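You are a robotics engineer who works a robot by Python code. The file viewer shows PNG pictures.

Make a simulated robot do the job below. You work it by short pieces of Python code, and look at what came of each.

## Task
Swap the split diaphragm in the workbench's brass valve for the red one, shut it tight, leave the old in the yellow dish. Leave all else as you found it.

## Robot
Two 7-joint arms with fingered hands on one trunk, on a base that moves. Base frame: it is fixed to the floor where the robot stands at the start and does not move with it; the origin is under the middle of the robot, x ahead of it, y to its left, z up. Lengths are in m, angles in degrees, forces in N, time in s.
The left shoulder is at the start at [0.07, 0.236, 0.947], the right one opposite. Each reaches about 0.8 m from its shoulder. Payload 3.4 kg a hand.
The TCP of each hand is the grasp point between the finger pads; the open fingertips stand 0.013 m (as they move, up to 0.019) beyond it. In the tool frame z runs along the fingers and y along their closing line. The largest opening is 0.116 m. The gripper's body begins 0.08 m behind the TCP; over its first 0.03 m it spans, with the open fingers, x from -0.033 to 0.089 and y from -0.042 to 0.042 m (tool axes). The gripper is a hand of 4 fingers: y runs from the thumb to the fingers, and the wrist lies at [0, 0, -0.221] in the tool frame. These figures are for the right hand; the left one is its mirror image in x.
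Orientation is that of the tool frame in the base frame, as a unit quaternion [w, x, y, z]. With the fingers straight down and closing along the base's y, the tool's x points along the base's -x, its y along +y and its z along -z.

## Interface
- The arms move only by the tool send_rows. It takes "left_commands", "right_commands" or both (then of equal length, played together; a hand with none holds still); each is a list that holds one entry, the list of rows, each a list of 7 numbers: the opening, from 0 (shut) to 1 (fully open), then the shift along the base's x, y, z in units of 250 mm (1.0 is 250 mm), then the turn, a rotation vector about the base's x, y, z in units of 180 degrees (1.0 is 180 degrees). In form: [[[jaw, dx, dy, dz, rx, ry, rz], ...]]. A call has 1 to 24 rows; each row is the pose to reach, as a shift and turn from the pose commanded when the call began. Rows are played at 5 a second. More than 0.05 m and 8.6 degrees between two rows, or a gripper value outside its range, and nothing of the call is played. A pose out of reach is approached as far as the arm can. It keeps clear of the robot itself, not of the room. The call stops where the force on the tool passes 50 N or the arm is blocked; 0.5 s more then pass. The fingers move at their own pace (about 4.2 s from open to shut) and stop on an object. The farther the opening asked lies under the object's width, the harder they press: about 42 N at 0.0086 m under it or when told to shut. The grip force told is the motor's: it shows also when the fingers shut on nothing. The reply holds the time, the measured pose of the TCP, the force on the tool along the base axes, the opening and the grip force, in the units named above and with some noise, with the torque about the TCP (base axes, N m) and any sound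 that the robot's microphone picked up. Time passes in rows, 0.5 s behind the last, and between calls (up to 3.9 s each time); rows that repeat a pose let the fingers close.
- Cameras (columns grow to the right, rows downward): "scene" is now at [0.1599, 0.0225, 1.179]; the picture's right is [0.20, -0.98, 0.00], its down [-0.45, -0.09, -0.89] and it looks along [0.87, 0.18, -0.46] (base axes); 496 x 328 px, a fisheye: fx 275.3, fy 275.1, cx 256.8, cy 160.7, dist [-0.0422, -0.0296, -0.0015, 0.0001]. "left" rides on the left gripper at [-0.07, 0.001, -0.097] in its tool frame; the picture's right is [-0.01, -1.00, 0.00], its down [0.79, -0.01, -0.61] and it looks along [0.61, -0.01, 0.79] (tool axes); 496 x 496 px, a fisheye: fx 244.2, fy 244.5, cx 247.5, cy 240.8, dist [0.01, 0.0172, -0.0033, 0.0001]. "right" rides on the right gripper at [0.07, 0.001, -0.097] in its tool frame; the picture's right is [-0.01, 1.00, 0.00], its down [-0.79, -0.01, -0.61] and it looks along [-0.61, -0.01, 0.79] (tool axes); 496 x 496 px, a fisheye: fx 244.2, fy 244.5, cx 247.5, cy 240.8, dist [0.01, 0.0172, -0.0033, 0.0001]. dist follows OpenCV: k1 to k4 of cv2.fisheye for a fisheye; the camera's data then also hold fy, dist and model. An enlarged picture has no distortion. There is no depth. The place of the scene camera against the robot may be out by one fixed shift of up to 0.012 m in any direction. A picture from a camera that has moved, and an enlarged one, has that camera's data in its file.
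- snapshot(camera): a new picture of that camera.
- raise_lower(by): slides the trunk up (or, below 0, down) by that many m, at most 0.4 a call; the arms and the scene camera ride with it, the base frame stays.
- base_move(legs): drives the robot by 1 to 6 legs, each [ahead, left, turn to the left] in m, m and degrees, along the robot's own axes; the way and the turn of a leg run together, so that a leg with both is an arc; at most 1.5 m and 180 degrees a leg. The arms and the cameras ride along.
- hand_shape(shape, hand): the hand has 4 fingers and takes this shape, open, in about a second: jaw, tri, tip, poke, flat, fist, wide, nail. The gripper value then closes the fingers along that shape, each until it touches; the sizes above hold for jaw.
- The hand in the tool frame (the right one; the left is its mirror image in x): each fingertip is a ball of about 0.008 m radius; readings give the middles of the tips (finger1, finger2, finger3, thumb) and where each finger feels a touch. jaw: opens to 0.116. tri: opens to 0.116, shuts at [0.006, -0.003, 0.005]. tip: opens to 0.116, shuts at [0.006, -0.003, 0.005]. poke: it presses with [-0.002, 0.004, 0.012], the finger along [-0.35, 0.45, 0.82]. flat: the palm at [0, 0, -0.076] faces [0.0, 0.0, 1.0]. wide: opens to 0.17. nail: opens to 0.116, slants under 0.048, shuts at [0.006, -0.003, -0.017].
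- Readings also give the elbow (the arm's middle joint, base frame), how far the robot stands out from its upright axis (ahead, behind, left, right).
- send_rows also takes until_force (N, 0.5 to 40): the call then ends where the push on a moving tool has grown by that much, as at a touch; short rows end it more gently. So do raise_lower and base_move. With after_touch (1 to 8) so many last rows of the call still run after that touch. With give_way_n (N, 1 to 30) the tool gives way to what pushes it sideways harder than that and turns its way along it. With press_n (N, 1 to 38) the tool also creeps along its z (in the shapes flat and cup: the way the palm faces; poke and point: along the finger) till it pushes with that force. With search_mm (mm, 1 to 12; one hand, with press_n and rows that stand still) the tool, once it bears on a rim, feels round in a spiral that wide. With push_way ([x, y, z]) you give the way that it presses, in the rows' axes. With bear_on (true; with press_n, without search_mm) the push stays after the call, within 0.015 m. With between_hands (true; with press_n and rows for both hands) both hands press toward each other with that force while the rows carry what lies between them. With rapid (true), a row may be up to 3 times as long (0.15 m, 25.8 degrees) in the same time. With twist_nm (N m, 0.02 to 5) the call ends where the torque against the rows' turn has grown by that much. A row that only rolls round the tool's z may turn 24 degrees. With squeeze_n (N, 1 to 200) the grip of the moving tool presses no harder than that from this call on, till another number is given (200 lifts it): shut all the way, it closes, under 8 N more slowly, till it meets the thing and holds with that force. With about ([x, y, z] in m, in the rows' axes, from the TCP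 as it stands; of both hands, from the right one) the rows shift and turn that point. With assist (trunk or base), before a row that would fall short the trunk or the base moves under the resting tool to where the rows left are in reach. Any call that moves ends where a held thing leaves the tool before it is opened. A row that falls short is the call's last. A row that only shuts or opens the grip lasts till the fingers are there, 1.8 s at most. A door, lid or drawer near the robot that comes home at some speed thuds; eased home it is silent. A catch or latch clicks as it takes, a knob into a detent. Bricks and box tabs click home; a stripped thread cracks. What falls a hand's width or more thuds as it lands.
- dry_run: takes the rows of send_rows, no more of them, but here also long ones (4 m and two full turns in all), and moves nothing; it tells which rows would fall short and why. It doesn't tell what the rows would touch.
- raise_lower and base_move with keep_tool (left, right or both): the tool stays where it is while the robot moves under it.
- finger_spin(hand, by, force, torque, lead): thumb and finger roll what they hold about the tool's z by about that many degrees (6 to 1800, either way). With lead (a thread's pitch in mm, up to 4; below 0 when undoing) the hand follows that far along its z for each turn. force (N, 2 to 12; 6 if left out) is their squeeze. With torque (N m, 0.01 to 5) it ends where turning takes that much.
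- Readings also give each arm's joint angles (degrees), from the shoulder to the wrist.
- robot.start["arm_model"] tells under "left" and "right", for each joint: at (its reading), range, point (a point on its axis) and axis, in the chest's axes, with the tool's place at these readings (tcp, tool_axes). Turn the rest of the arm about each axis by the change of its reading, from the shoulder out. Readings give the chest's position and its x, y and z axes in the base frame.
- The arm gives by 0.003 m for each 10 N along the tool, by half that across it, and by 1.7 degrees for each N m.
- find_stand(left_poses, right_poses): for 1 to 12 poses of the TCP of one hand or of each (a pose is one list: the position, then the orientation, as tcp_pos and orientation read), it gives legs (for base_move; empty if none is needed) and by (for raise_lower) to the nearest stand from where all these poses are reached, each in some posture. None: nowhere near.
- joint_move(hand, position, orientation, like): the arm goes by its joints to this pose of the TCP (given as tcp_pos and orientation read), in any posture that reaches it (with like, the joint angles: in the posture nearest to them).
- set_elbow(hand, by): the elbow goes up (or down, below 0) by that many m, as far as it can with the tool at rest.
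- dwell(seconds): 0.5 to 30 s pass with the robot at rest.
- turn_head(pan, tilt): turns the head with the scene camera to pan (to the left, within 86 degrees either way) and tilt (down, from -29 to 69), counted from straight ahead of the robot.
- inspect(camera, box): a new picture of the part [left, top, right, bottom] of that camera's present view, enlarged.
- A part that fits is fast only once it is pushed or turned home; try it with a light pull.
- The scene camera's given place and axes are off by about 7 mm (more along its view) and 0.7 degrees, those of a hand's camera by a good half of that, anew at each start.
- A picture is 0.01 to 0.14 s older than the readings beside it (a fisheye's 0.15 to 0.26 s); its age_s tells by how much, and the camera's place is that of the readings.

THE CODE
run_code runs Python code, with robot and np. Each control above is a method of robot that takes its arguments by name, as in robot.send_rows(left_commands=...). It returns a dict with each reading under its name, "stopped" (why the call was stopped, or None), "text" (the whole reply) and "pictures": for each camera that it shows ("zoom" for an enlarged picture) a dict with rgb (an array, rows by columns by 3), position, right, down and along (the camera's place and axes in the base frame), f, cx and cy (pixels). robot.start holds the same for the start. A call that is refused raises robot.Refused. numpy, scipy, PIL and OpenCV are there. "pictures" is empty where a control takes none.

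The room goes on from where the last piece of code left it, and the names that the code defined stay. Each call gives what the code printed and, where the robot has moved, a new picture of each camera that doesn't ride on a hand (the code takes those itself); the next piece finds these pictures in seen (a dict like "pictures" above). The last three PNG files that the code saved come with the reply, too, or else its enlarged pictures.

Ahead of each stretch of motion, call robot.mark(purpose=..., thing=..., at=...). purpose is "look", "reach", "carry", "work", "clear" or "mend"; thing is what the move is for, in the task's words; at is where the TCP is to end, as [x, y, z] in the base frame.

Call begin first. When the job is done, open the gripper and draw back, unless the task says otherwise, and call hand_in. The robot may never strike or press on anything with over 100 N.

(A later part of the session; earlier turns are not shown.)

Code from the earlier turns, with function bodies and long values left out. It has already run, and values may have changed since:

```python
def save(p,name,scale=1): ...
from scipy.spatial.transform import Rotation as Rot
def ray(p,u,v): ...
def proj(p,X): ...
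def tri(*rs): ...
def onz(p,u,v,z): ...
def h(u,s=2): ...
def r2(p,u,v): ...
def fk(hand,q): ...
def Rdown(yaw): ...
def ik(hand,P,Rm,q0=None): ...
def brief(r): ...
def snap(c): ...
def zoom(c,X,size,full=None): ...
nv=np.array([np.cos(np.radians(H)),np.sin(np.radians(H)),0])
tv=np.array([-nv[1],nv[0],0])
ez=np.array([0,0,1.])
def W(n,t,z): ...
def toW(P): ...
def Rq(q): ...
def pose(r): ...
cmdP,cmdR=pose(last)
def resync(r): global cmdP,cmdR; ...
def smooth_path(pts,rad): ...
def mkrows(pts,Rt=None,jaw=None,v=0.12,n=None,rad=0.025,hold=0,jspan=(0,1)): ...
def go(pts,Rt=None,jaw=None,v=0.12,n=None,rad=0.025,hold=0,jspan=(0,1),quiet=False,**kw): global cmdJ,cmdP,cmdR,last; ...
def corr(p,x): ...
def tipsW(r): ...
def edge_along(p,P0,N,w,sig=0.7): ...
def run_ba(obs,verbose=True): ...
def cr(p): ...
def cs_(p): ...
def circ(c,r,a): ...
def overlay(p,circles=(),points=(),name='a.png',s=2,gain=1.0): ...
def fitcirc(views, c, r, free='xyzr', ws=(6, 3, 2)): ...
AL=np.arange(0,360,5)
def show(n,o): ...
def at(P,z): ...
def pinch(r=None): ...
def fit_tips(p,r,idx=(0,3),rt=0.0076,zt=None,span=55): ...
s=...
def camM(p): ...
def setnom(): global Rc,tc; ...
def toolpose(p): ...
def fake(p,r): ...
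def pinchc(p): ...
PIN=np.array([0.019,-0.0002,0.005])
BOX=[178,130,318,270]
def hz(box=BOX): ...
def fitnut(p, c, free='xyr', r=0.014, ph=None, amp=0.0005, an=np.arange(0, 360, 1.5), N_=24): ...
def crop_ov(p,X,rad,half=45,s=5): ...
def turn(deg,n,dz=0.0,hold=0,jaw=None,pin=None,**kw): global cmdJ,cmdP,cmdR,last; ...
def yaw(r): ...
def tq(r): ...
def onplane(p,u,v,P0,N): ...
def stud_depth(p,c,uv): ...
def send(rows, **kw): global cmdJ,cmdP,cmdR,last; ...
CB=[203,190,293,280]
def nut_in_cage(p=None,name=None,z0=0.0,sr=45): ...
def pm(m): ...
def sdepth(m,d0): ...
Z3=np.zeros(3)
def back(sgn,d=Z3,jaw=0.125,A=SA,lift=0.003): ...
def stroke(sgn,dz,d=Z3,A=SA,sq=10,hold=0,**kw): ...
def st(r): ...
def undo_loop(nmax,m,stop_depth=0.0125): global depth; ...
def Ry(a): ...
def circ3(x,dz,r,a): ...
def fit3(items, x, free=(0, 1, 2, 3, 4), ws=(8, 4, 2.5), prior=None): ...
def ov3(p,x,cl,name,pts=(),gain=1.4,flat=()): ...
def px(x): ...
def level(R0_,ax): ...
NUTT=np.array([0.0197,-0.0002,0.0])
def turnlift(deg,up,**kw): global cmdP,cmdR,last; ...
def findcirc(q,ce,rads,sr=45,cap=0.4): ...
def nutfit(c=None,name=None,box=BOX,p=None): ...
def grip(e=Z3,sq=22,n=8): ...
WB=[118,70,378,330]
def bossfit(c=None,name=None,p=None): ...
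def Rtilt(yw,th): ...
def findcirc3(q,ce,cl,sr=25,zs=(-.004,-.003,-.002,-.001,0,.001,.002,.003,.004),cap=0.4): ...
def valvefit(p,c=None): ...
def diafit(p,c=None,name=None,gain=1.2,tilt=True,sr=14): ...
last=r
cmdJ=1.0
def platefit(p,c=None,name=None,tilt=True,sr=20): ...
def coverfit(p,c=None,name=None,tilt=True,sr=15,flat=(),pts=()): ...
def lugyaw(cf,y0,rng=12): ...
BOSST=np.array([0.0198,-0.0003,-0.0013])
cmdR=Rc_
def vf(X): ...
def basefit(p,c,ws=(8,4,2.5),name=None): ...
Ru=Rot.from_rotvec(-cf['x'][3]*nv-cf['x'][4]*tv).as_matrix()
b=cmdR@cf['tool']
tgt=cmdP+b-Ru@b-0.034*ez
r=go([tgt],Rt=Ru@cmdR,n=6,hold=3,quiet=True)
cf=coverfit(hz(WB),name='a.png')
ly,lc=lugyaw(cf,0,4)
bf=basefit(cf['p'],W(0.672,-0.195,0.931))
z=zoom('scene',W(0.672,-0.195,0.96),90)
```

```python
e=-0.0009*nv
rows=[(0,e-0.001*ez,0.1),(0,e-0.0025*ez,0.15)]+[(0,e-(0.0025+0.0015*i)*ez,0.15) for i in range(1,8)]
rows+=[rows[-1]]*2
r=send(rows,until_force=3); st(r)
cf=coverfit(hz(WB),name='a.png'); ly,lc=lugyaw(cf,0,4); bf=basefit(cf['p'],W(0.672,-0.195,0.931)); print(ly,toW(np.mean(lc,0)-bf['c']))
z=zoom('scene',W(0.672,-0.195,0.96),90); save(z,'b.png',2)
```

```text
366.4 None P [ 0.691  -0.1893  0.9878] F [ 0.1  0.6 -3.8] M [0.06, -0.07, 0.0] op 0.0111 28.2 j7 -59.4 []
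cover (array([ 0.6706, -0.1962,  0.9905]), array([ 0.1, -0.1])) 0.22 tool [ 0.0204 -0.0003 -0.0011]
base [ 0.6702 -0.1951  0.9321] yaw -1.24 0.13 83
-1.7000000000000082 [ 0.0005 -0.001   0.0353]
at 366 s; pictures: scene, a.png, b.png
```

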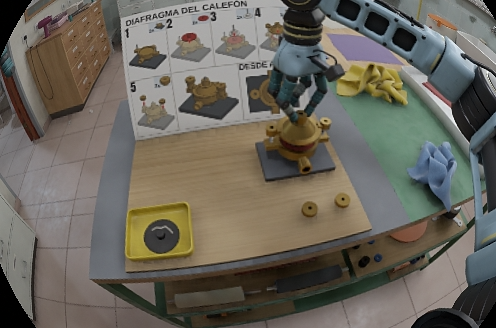

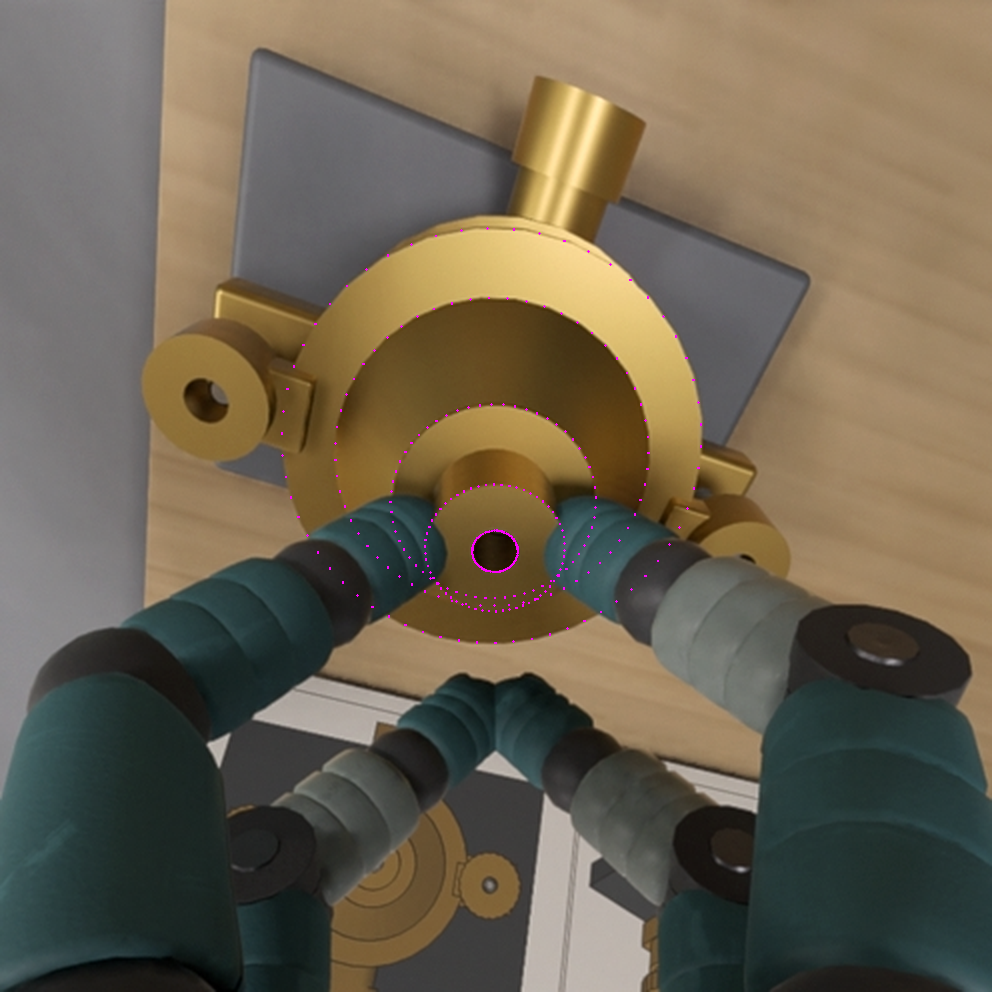

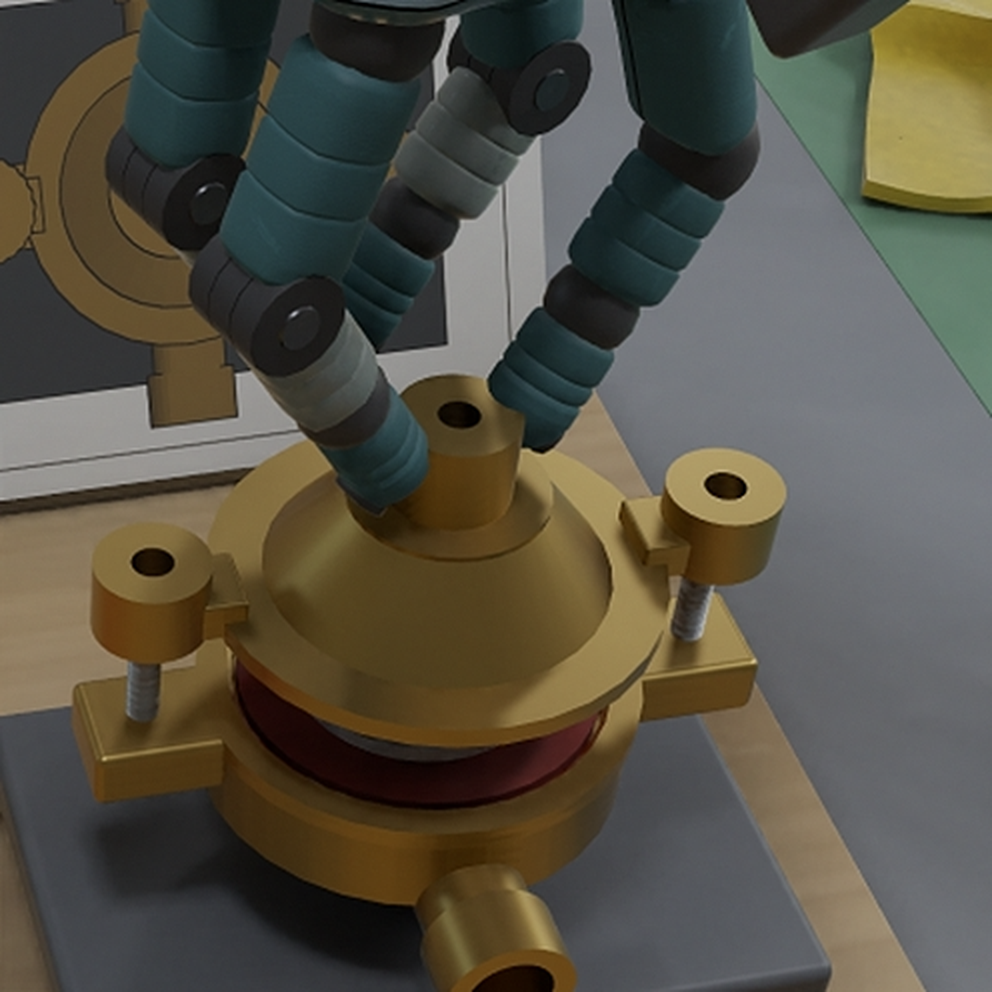

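```python
e=0.0005*tv
zs=[0.003,0.006,0.009,0.012,0.015,0.017,0.0185,0.020,0.021,0.022,0.023,0.024]
rows=[(0,e*min(1,(i+1)/2)-z_*ez,0.1) for i,z_ in enumerate(zs)]
rows+=[rows[-1]]*2
r=send(rows,until_force=5); st(r)
cf=coverfit(hz(WB),name='a.png'); ly,lc=lugyaw(cf,0,4); bf=basefit(cf['p'],W(0.672,-0.195,0.931)); print(ly,toW(np.mean(lc,0)-bf['c']))
z=zoom('scene',W(0.672,-0.195,0.95),90); save(z,'b.png',2)
```

```text
369.6 stopped in row 14 (right hand): the force on the tool changed by as much as was asked; the commanded pose now lies on the row's line, as far along as the tool got P [ 0.6916 -0.1881  0.9673] F [ 0.1 -0.4  1.2] M [0.0, -0.03, -0.02] op 0.0112 28.8 j7 -58.9 []
cover (array([ 0.6714, -0.1953,  0.9688]), array([ 0.2, -0. ])) 0.28 tool [ 0.02   -0.0006 -0.0016]
base [ 0.6711 -0.1954  0.9313] yaw -1.21 0.18 83
-0.4000000000000128 [0.0004 0.0002 0.0145]
at 370 s; pictures: scene, a.png, b.png
```

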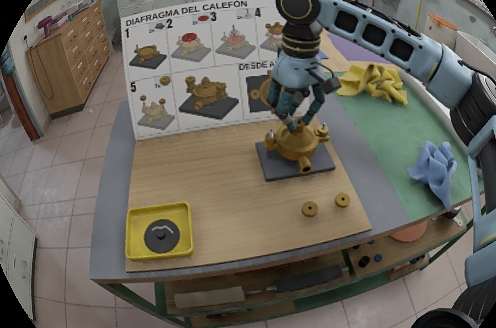

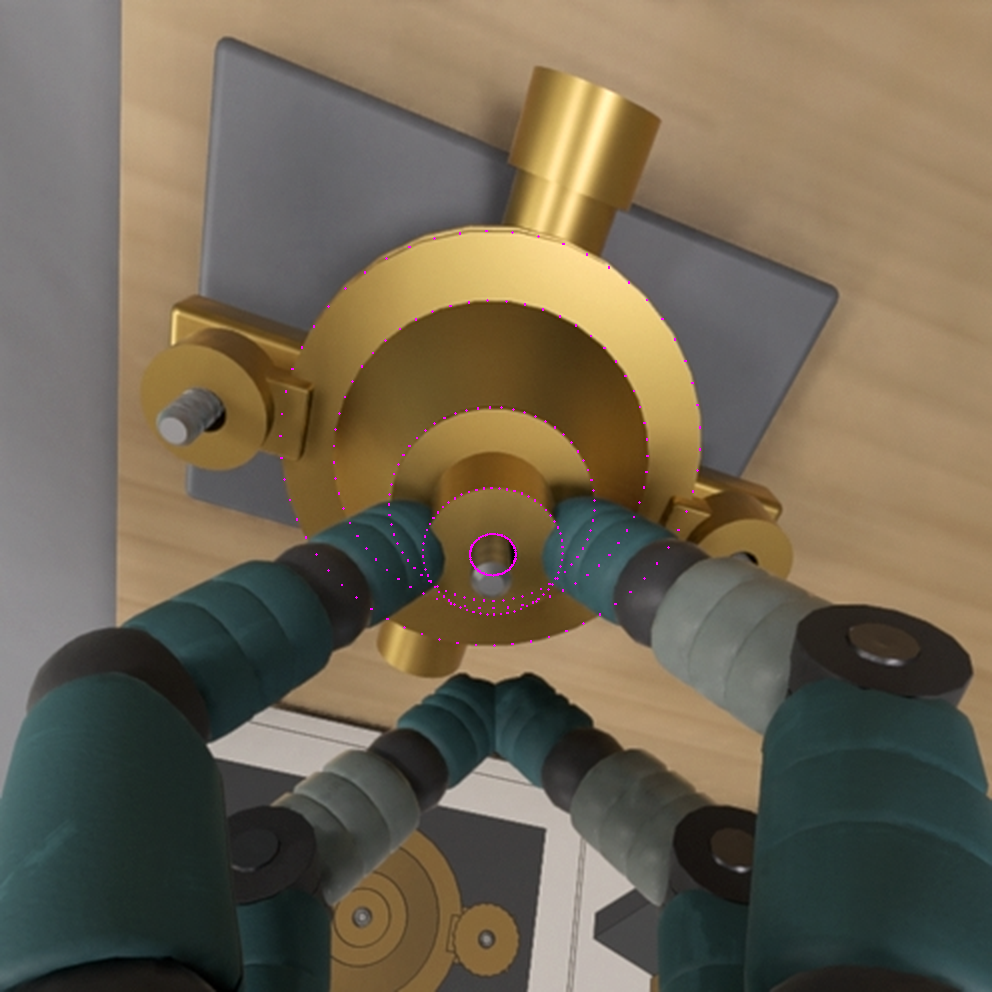

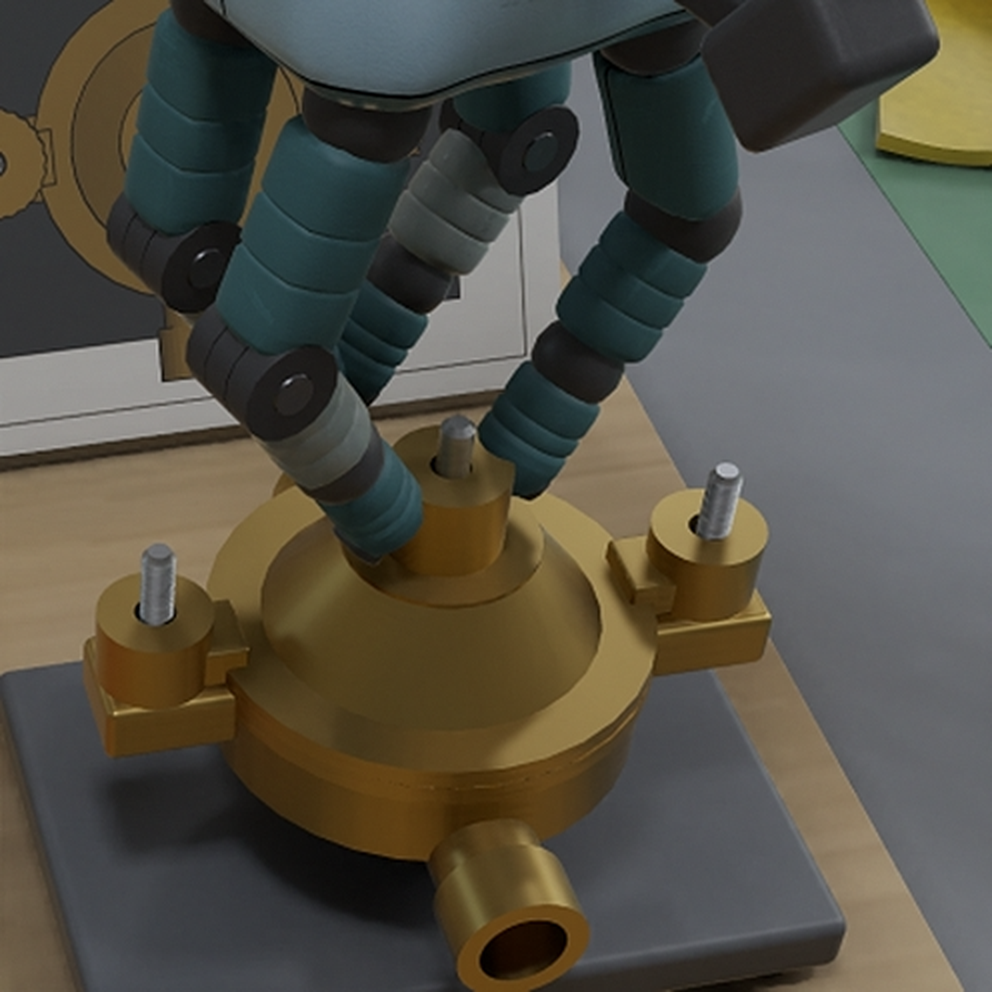

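```python
seat2=dict(cf=cf,bf=bf,P=pose(r)[0].copy())
robot.mark(purpose='clear',thing='valve cover',at=[float(a) for a in at(cmdP,1.005)])
r=send([(0.33,Z3,0)]); st(r); print(r['right_fingertips'],r.get('right_touch'))
```

```text
370.8 None P [ 0.6908 -0.1877  0.9672] F [ 0.  -0.2 -0.3] M [-0.01, 0.0, -0.02] op 0.0372 0.2 j7 -59.0 []
[[0.0181, 0.0269, 0.0052], [-0.0185, 0.0275, 0.0056], [-0.0186, -0.0273, 0.0052], [0.0172, -0.0273, 0.0047]] None
at 371 s; pictures: scene
```

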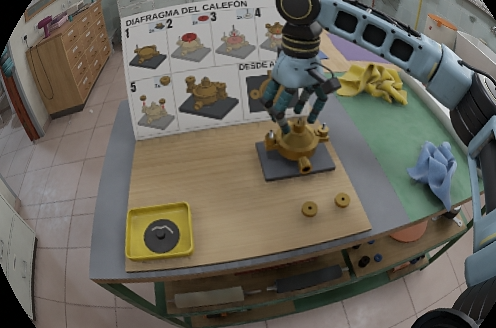

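```python
Rn=Ry(135)
nutL=W(0.5431,-0.1808,0.8864)
G=nutL-Rn@NUTT
robot.mark(purpose='reach',thing='left nut',at=[float(a) for a in G])
pts=[at(cmdP,1.008),W(0.60,toW(G)[1]-0.006,1.008),at(G,0.96),at(G,0.915)]
rows,_=mkrows(pts,Rn,0.33,0.12,None,0.02,2,(0,1))
for w in rows: print(toW(cmdP+np.array(w[1:4])*0.25),round(w[6]*180,1))
print(robot.dry_run(right_commands=[rows])['text'][:300])
```

```text
[ 0.6916 -0.1881  0.9738] 0.8
[ 0.6914 -0.1881  0.9914] 2.9
[ 0.6749 -0.1853  1.0079] 6.0
[ 0.6438 -0.1801  1.008 ] 9.8
[ 0.61   -0.1744  1.007 ] 13.9
[ 0.5824 -0.1703  0.9884] 18.0
[ 0.5627 -0.1675  0.9641] 21.8
[ 0.5569 -0.1667  0.9391] 24.9
[ 0.5569 -0.1667  0.9215] 27.1
[ 0.5569 -0.1667  0.915 ] 27.8
[ 0.5569 -0.1667  0.915 ] 27.8
[ 0.5569 -0.1667  0.915 ] 27.8
every row is in reach
right fingertips at the last pose, as now bent (base frame): [[0.541, 0.084, 0.909], [0.554, 0.119, 0.909], [0.605, 0.102, 0.909], [0.593, 0.067, 0.909]]
at 371 s; pictures: scene
```

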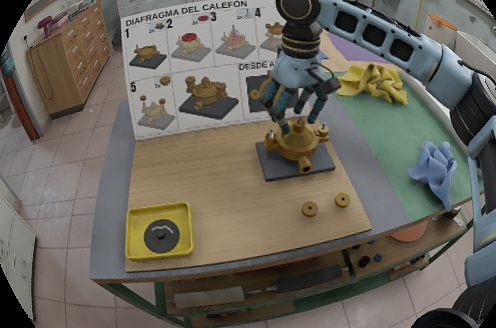

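```python
r=go(pts,Rt=Rn,jaw=0.33,n=12,rad=0.02,hold=3,quiet=True); st(r)
f=nutfit(nutL,name='a.png',box=[168,100,328,260])
print(toW(f['c']-f['P']),toW(Rn@NUTT))
z=zoom('scene',W(0.672,-0.195,0.95),90); save(z,'b.png',2)
```

```text
373.9 None P [ 0.5559 -0.1669  0.9129] F [ 0.2  0.  -0.2] M [-0.02, 0.03, -0.01] op 0.0372 0.1 j7 -63.1 []
nut (array([ 0.5441, -0.1812,  0.8872]), array([-0.2, -0.1])) 0.31 tool [ 0.019  -0.0025  0.028 ] flat [ 0.0188 -0.0025  0.0283] 0.02 ph 14.69 rel 14.7
[-0.0117 -0.0151 -0.0283] [-0.0138 -0.0141  0.    ]
at 374 s; pictures: scene, a.png, b.png
```

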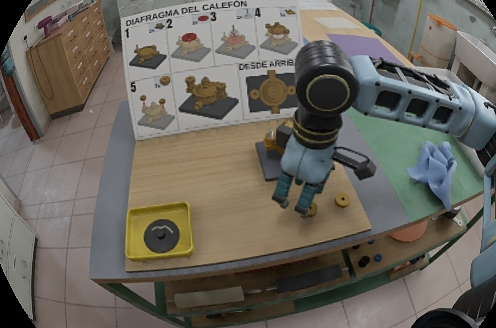

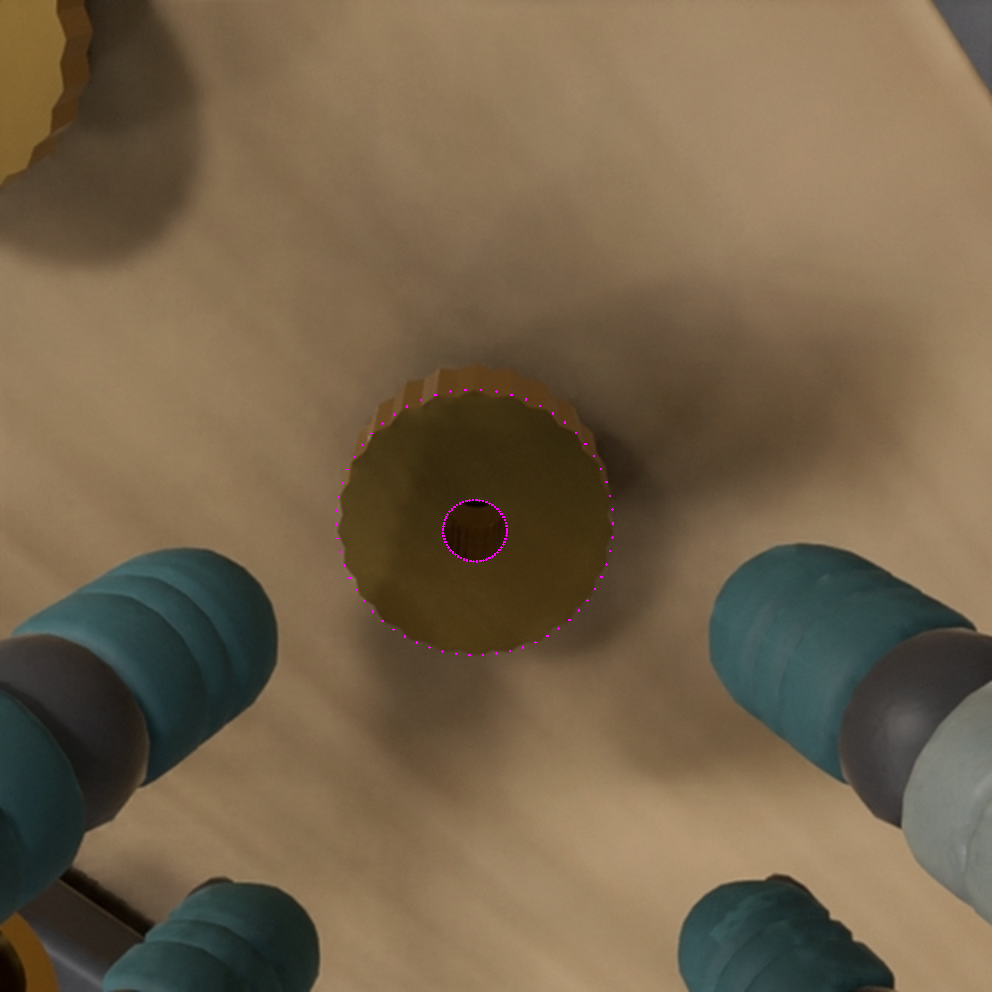

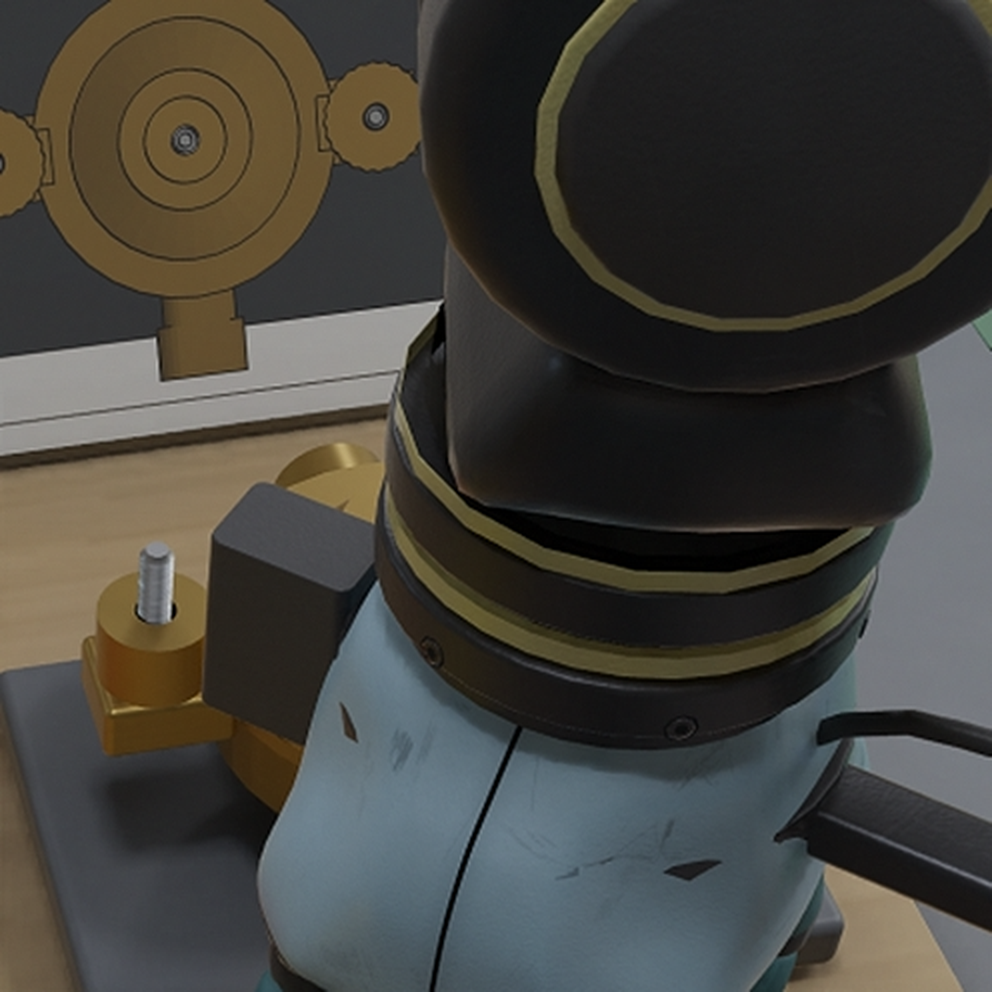

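```python
d=f['c']-f['P']-Rn@NUTT+0.0006*ez
r=go([cmdP+d],n=5,hold=2,quiet=True); st(r)
f=nutfit(name='a.png'); print(toW(f['c']-f['P']-Rn@NUTT))
```

```text
375.5 None P [ 0.5577 -0.1677  0.8873] F [-1.3 -0.   0.6] M [0.04, -0.16, 0.0] op 0.0372 0.0 j7 -63.4 []
nut (array([ 0.5439, -0.1813,  0.887 ]), array([-0.3,  0.3])) 0.41 tool [ 0.0186 -0.0006  0.001 ] flat [ 0.0183 -0.0007  0.0016] 0.022 ph 14.62 rel 14.7
[ 0.0013  0.0007 -0.0016]
at 376 s; pictures: scene, a.png
```

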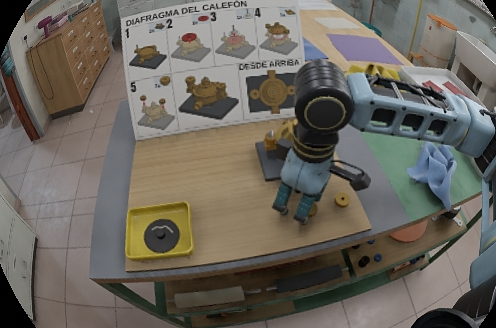

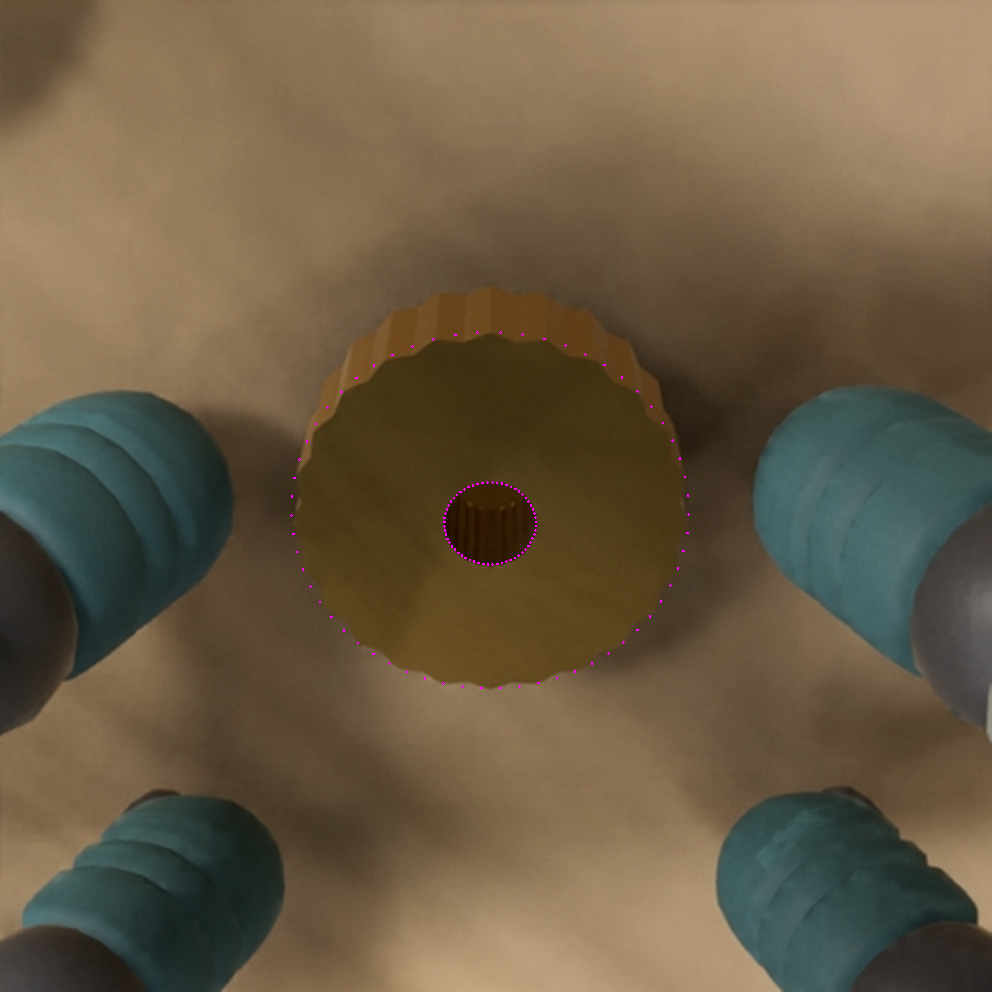

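```python
for i in range(3):
    s=robot.snapshot(camera='right'); print(toW(np.array(s['right_force'])),s['right_moment'],s.get('right_touch'),toW(np.array(s['right_tcp_pos'])))
save(s['pictures']['right'],'a.png',2)
print([l for l in r['text'].split('\n') if 'force' in l])
```

```text
Traceback (most recent call last):
  File "code110", line 2, in <module>
    s=robot.snapshot(camera='right'); print(toW(np.array(s['right_force'])),s['right_moment'],s.get('right_touch'),toW(np.array(s['right_tcp_pos'])))
                                                         ~^^^^^^^^^^^^^^^
KeyError: 'right_force'
at 376 s; pictures: none, as the robot has not moved
```

```python
save(s['pictures']['right'],'a.png',2)
brief(r)
z=zoom('scene',W(0.57,-0.17,0.93),130); save(z,'b.png',2)
```

```text
clock: 375.5
right_tcp_pos: [0.5751, 0.0917, 0.8873]
right_orientation: [0.0, -0.579, 0.815, 0.0]
right_force: [-2.1, -0.9, 1.5]
right_mean force: [-1.17, -0.58, 0.58]
right_moment: [0.04, -0.16, 0.0]
right_opening: 0.0372
right_finger_force: 0.0
right_shape: tip
right_fingertips: [[0.0181, 0.0269, 0.0052], [-0.0185, 0.0275, 0.0056], [-0.0186, -0.0273, 0.0052], [0.0172, -0.0273, 0.0047]]
right_touch: [-, -, [-0.0238, -0.0529, -0.0335], -]
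right_joint angles: [91.3, 51.6, -88.0, 123.4, 92.3, -92.1, -63.4]
right joints allow a turn about the tool's z of: [230.0, -100.0]
robot x, y, heading: [0.1651, 0.067, 25.8]
chest position: [0.1631, 0.0656, 1.0918]
at 376 s; pictures: a.png, b.png
```

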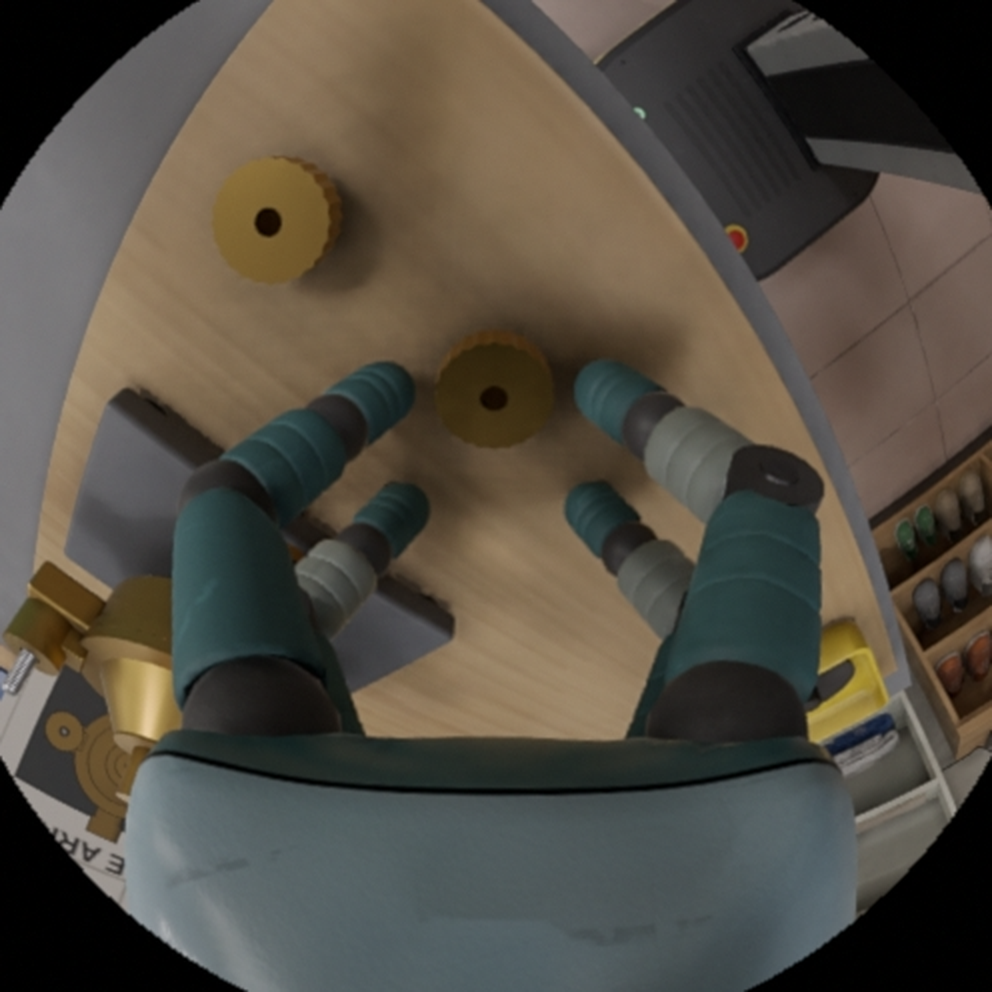

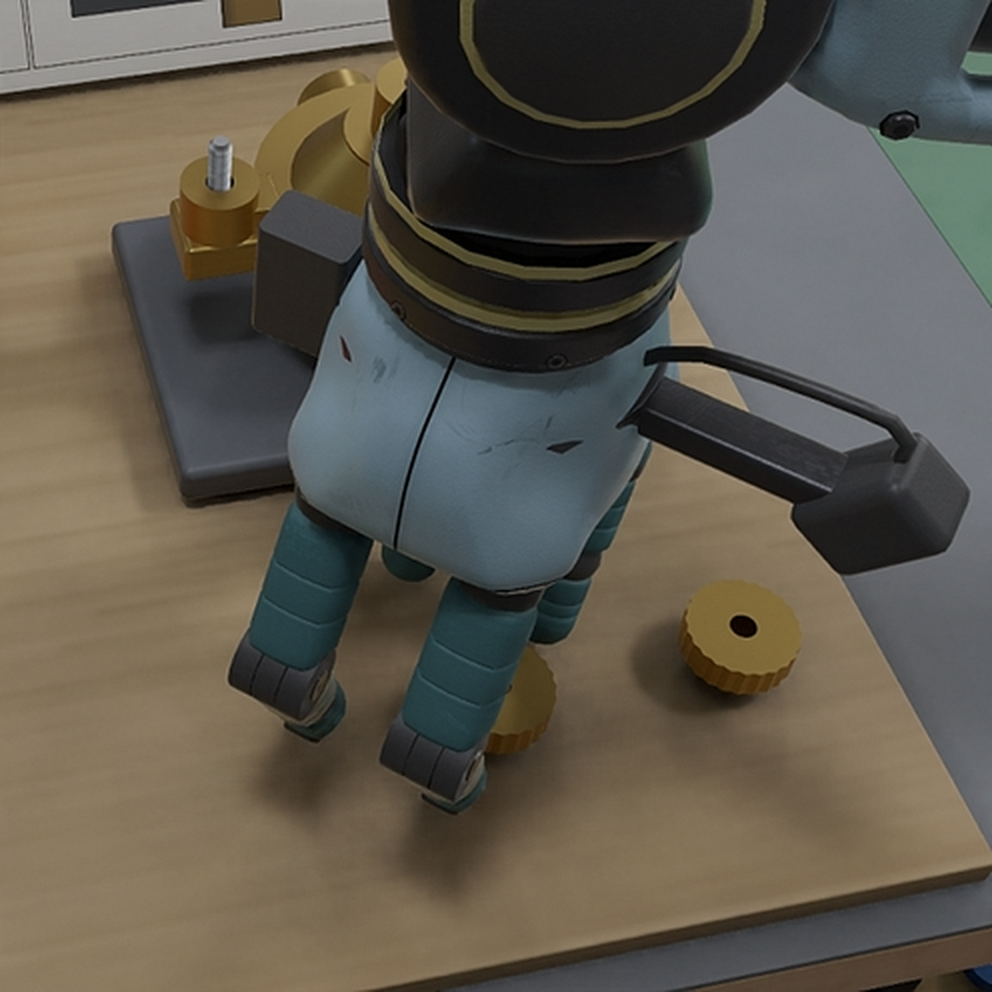

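```python
r=grip(0.0005*tv-0.0004*ez,sq=13,n=3); st(r); print(r['right_fingertips'],[l for l in r['text'].split('\n') if 'touch' in l])
f=nutfit(name='a.png')
```

```text
377.9 None P [ 0.5579 -0.1672  0.8859] F [ 0.2  0.3 -0.1] M [0.01, -0.04, 0.02] op 0.0143 13.5 j7 -63.5 []
[[0.0195, 0.0205, 0.0038], [-0.0196, 0.0037, 0.0049], [-0.0193, -0.0071, 0.0035], [0.0177, -0.0176, 0.0038]] ['right_touch: [[0.0192, 0.0151, 0.0036], -, -, [0.0177, -0.0122, 0.0037]]']
nut (array([ 0.5434, -0.1814,  0.8877]), array([-0.1, -1. ])) 0.49 tool [0.0192 0.0016 0.0003] flat [0.0193 0.0016 0.0001] 0.047 ph 0.06 rel 0.1
at 378 s; pictures: scene, a.png
```

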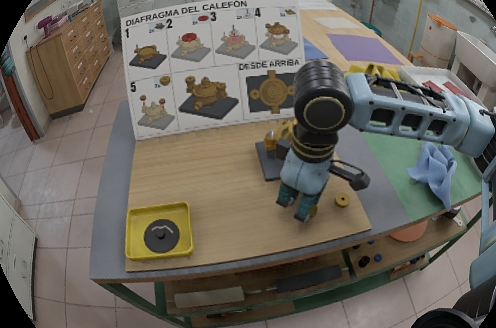

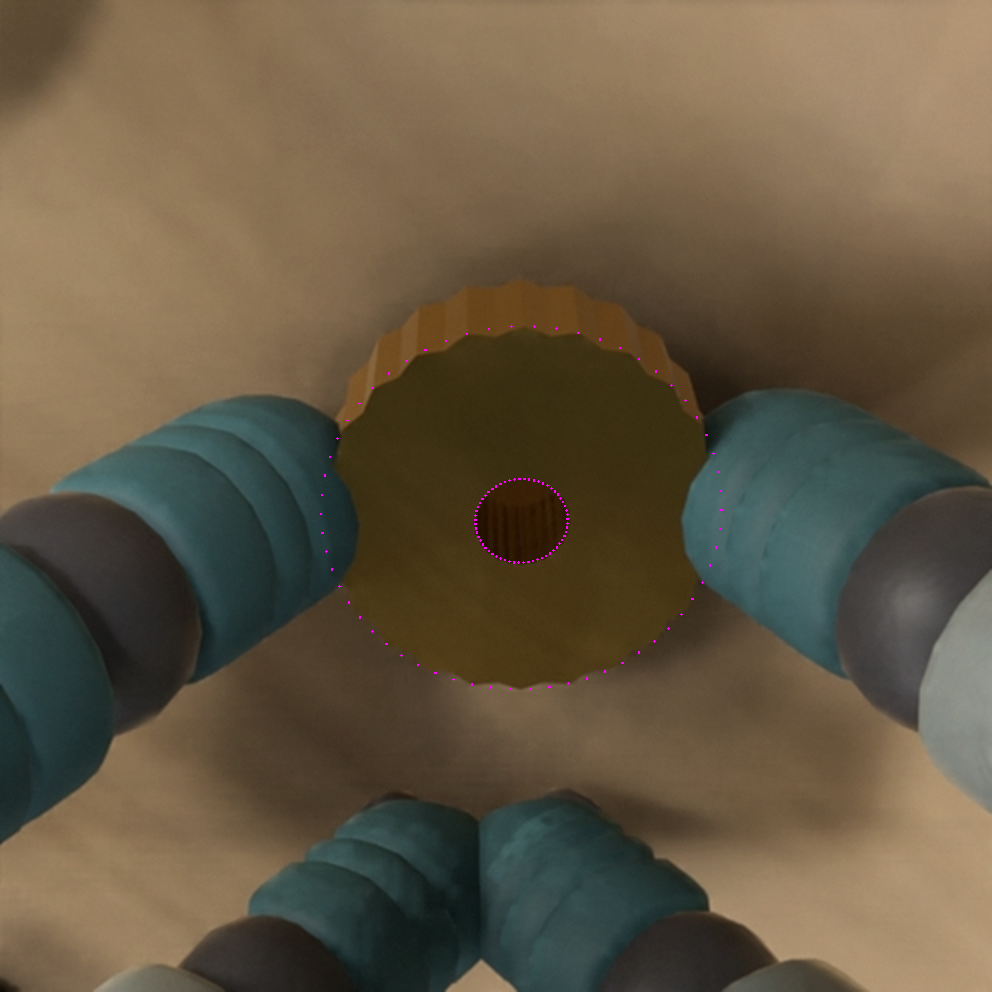

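```python
nt=f['flat'].copy()
Rs=Ry(200)
studL=W(0.6728,-0.1425,0.957)
G=at(studL,0.982)-Rs@nt
robot.mark(purpose='carry',thing='left nut',at=[float(a) for a in at(G,0.964)])
pts=[at(cmdP,0.945),W(0.61,-0.14,1.003),at(G,1.003),G]
rows,_=mkrows(pts,Rs,0,0.12,14,0.02,0,(0,1))
for w in rows: print(toW(cmdP+np.array(w[1:4])*0.25),round(w[6]*180,1))
print(robot.dry_run(right_commands=[rows])['text'][:100])
r=go(pts,Rt=Rs,n=14,rad=0.02,hold=3,quiet=True); st(r)
f=nutfit(f['P']*0+pose(r)[0]+pose(r)[1]@nt,name='a.png')
p=hz([98,20,398,320]); save(p,'b.png',1)
z=zoom('scene',W(0.672,-0.16,0.96),70); save(z,'c.png',2)
```

```text
[ 0.559  -0.1672  0.89  ] 0.9
[ 0.559  -0.1672  0.8985] 3.6
[ 0.559  -0.1672  0.9116] 7.7
[ 0.5591 -0.1672  0.9284] 12.9
[ 0.5635 -0.1648  0.9471] 19.0
[ 0.5753 -0.1585  0.9636] 25.6
[ 0.5892 -0.1511  0.9793] 32.5
[ 0.6036 -0.1437  0.9946] 39.4
[ 0.6219 -0.1368  1.0024] 46.0
[ 0.6407 -0.1314  1.003 ] 52.1
[ 0.6567 -0.1269  1.0018] 57.3
[ 0.6659 -0.1244  0.9934] 61.4
[ 0.6676 -0.1239  0.9851] 64.1
[ 0.6677 -0.1238  0.9821] 65.0
every row is in reach
right fingertips at the last pose, as now bent (base frame): [[0.653, 0.151, 0
381.5 None P [ 0.6671 -0.1227  0.9815] F [-0.1 -0.1 -0.5] M [0.01, -0.01, 0.02] op 0.0143 13.1 j7 -141.0 []
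nut (array([ 0.6717, -0.1415,  0.9808]), array([ 1.4, -0.4])) 0.67 tool [0.0189 0.0015 0.0008] flat [0.0192 0.0015 0.0002] 0.037 ph 5.01 rel 0.1
at 382 s; pictures: scene, a.png, b.png, c.png
```

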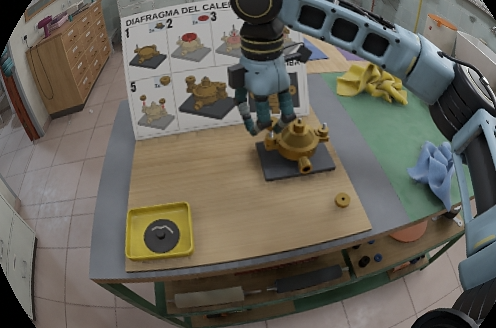

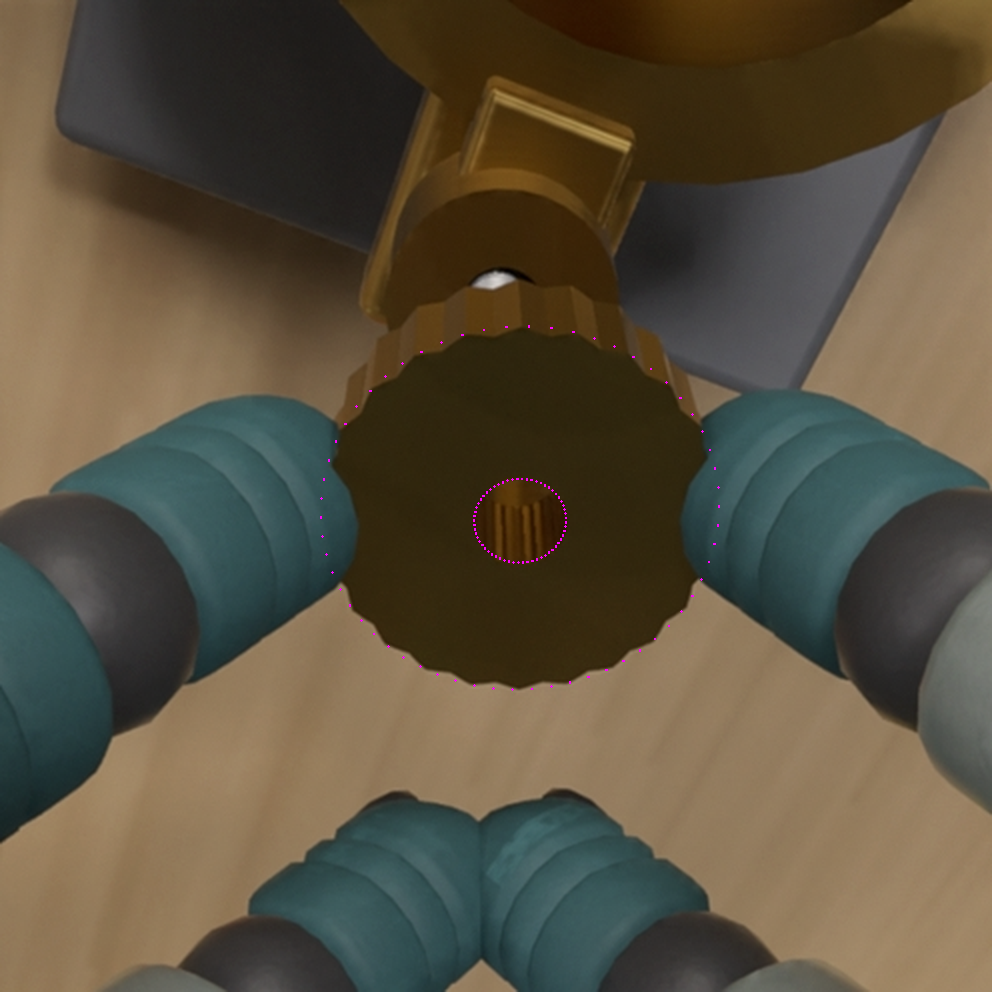

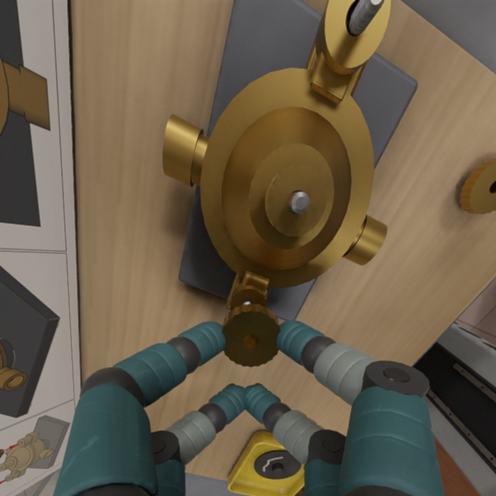

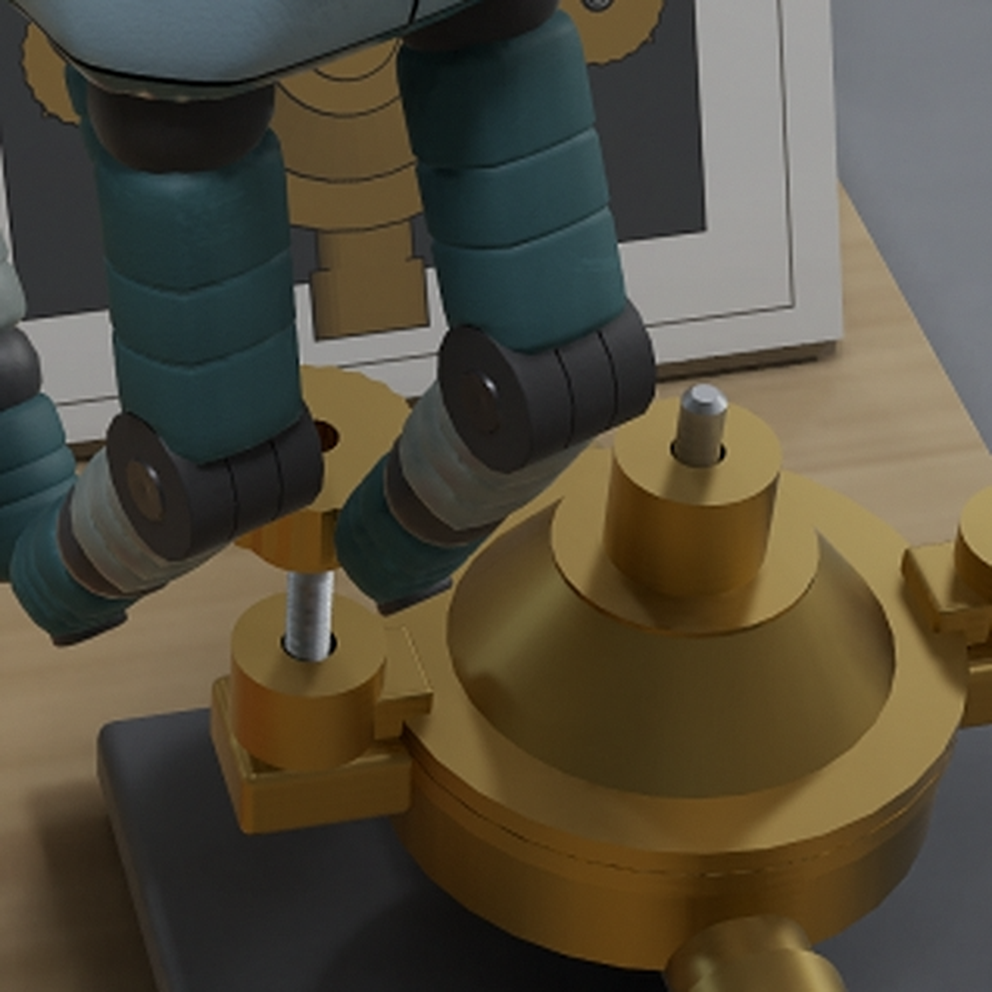

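```python
def studfit(p,side,name=None,c0=None):
    q=cr(p)
    c=findcirc3(q,W(0.672,-0.195,0.9688) if c0 is None else c0,[(0,0.011),(-0.016,0.018),(-0.0337,0.0405),(-0.0337,0.0305)],sr=15)
    x,e=fit3([(q,0,0.011,AL),(q,-0.016,0.018,AL),(q,-0.0337,0.0405,np.arange(0,360,2)),(q,-0.0337,0.0305,AL)],np.r_[c,0,0],free=(0,1,2,3,4),ws=(4,3,2))
    print('cover',px(x),e)
    y=np.radians(-1.22); Rn_=Rot.from_rotvec(x[3]*nv+x[4]*tv).as_matrix()
    S=[x[:3]-0.0003*nv+Rn_@(s*0.052*(np.cos(y)*tv-np.sin(y)*nv)-0.0098*ez) for s in (side,-side)]
    if name: ov3(q,x,[(0,.011),(0,.0036),(-.016,.018),(-.0337,.0405),(-.0337,.0305)],name,gain=1.3,flat=[(S[0],0.002),(S[1],0.002),(S[0]-0.0132*ez,0.003),(S[0]-0.0132*ez,0.0105)])
    return S[0],x
S,x=studfit(p,1,'a.png'); P_,R_=toolpose(p)
print(toW(S),toW(S-(P_+R_@f['flat'])))
q=cr(f['p']); o=fitcirc([(q,f['ay']+90+np.arange(-80,81,4))],S-0.0132*ez,0.0105,'xy',ws=(10,5)); print(toW(o[0]),o[2],toW(o[0]-f['c']))
overlay(q,[(o[0],0.0105),(o[0],0.0036),(S-0.0132*ez,0.003)],name='b.png',gain=1.5)
```

```text
cover (array([ 0.6735, -0.1948,  0.9688]), array([-0.1,  0.1])) 0.27
[ 0.6743 -0.1429  0.9588] [ 0.0025 -0.0011 -0.0226]
[ 0.6737 -0.1433  0.9456] 0.16118080614149724 [ 0.0018 -0.0016 -0.0358]
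at 382 s; pictures: a.png, b.png
```

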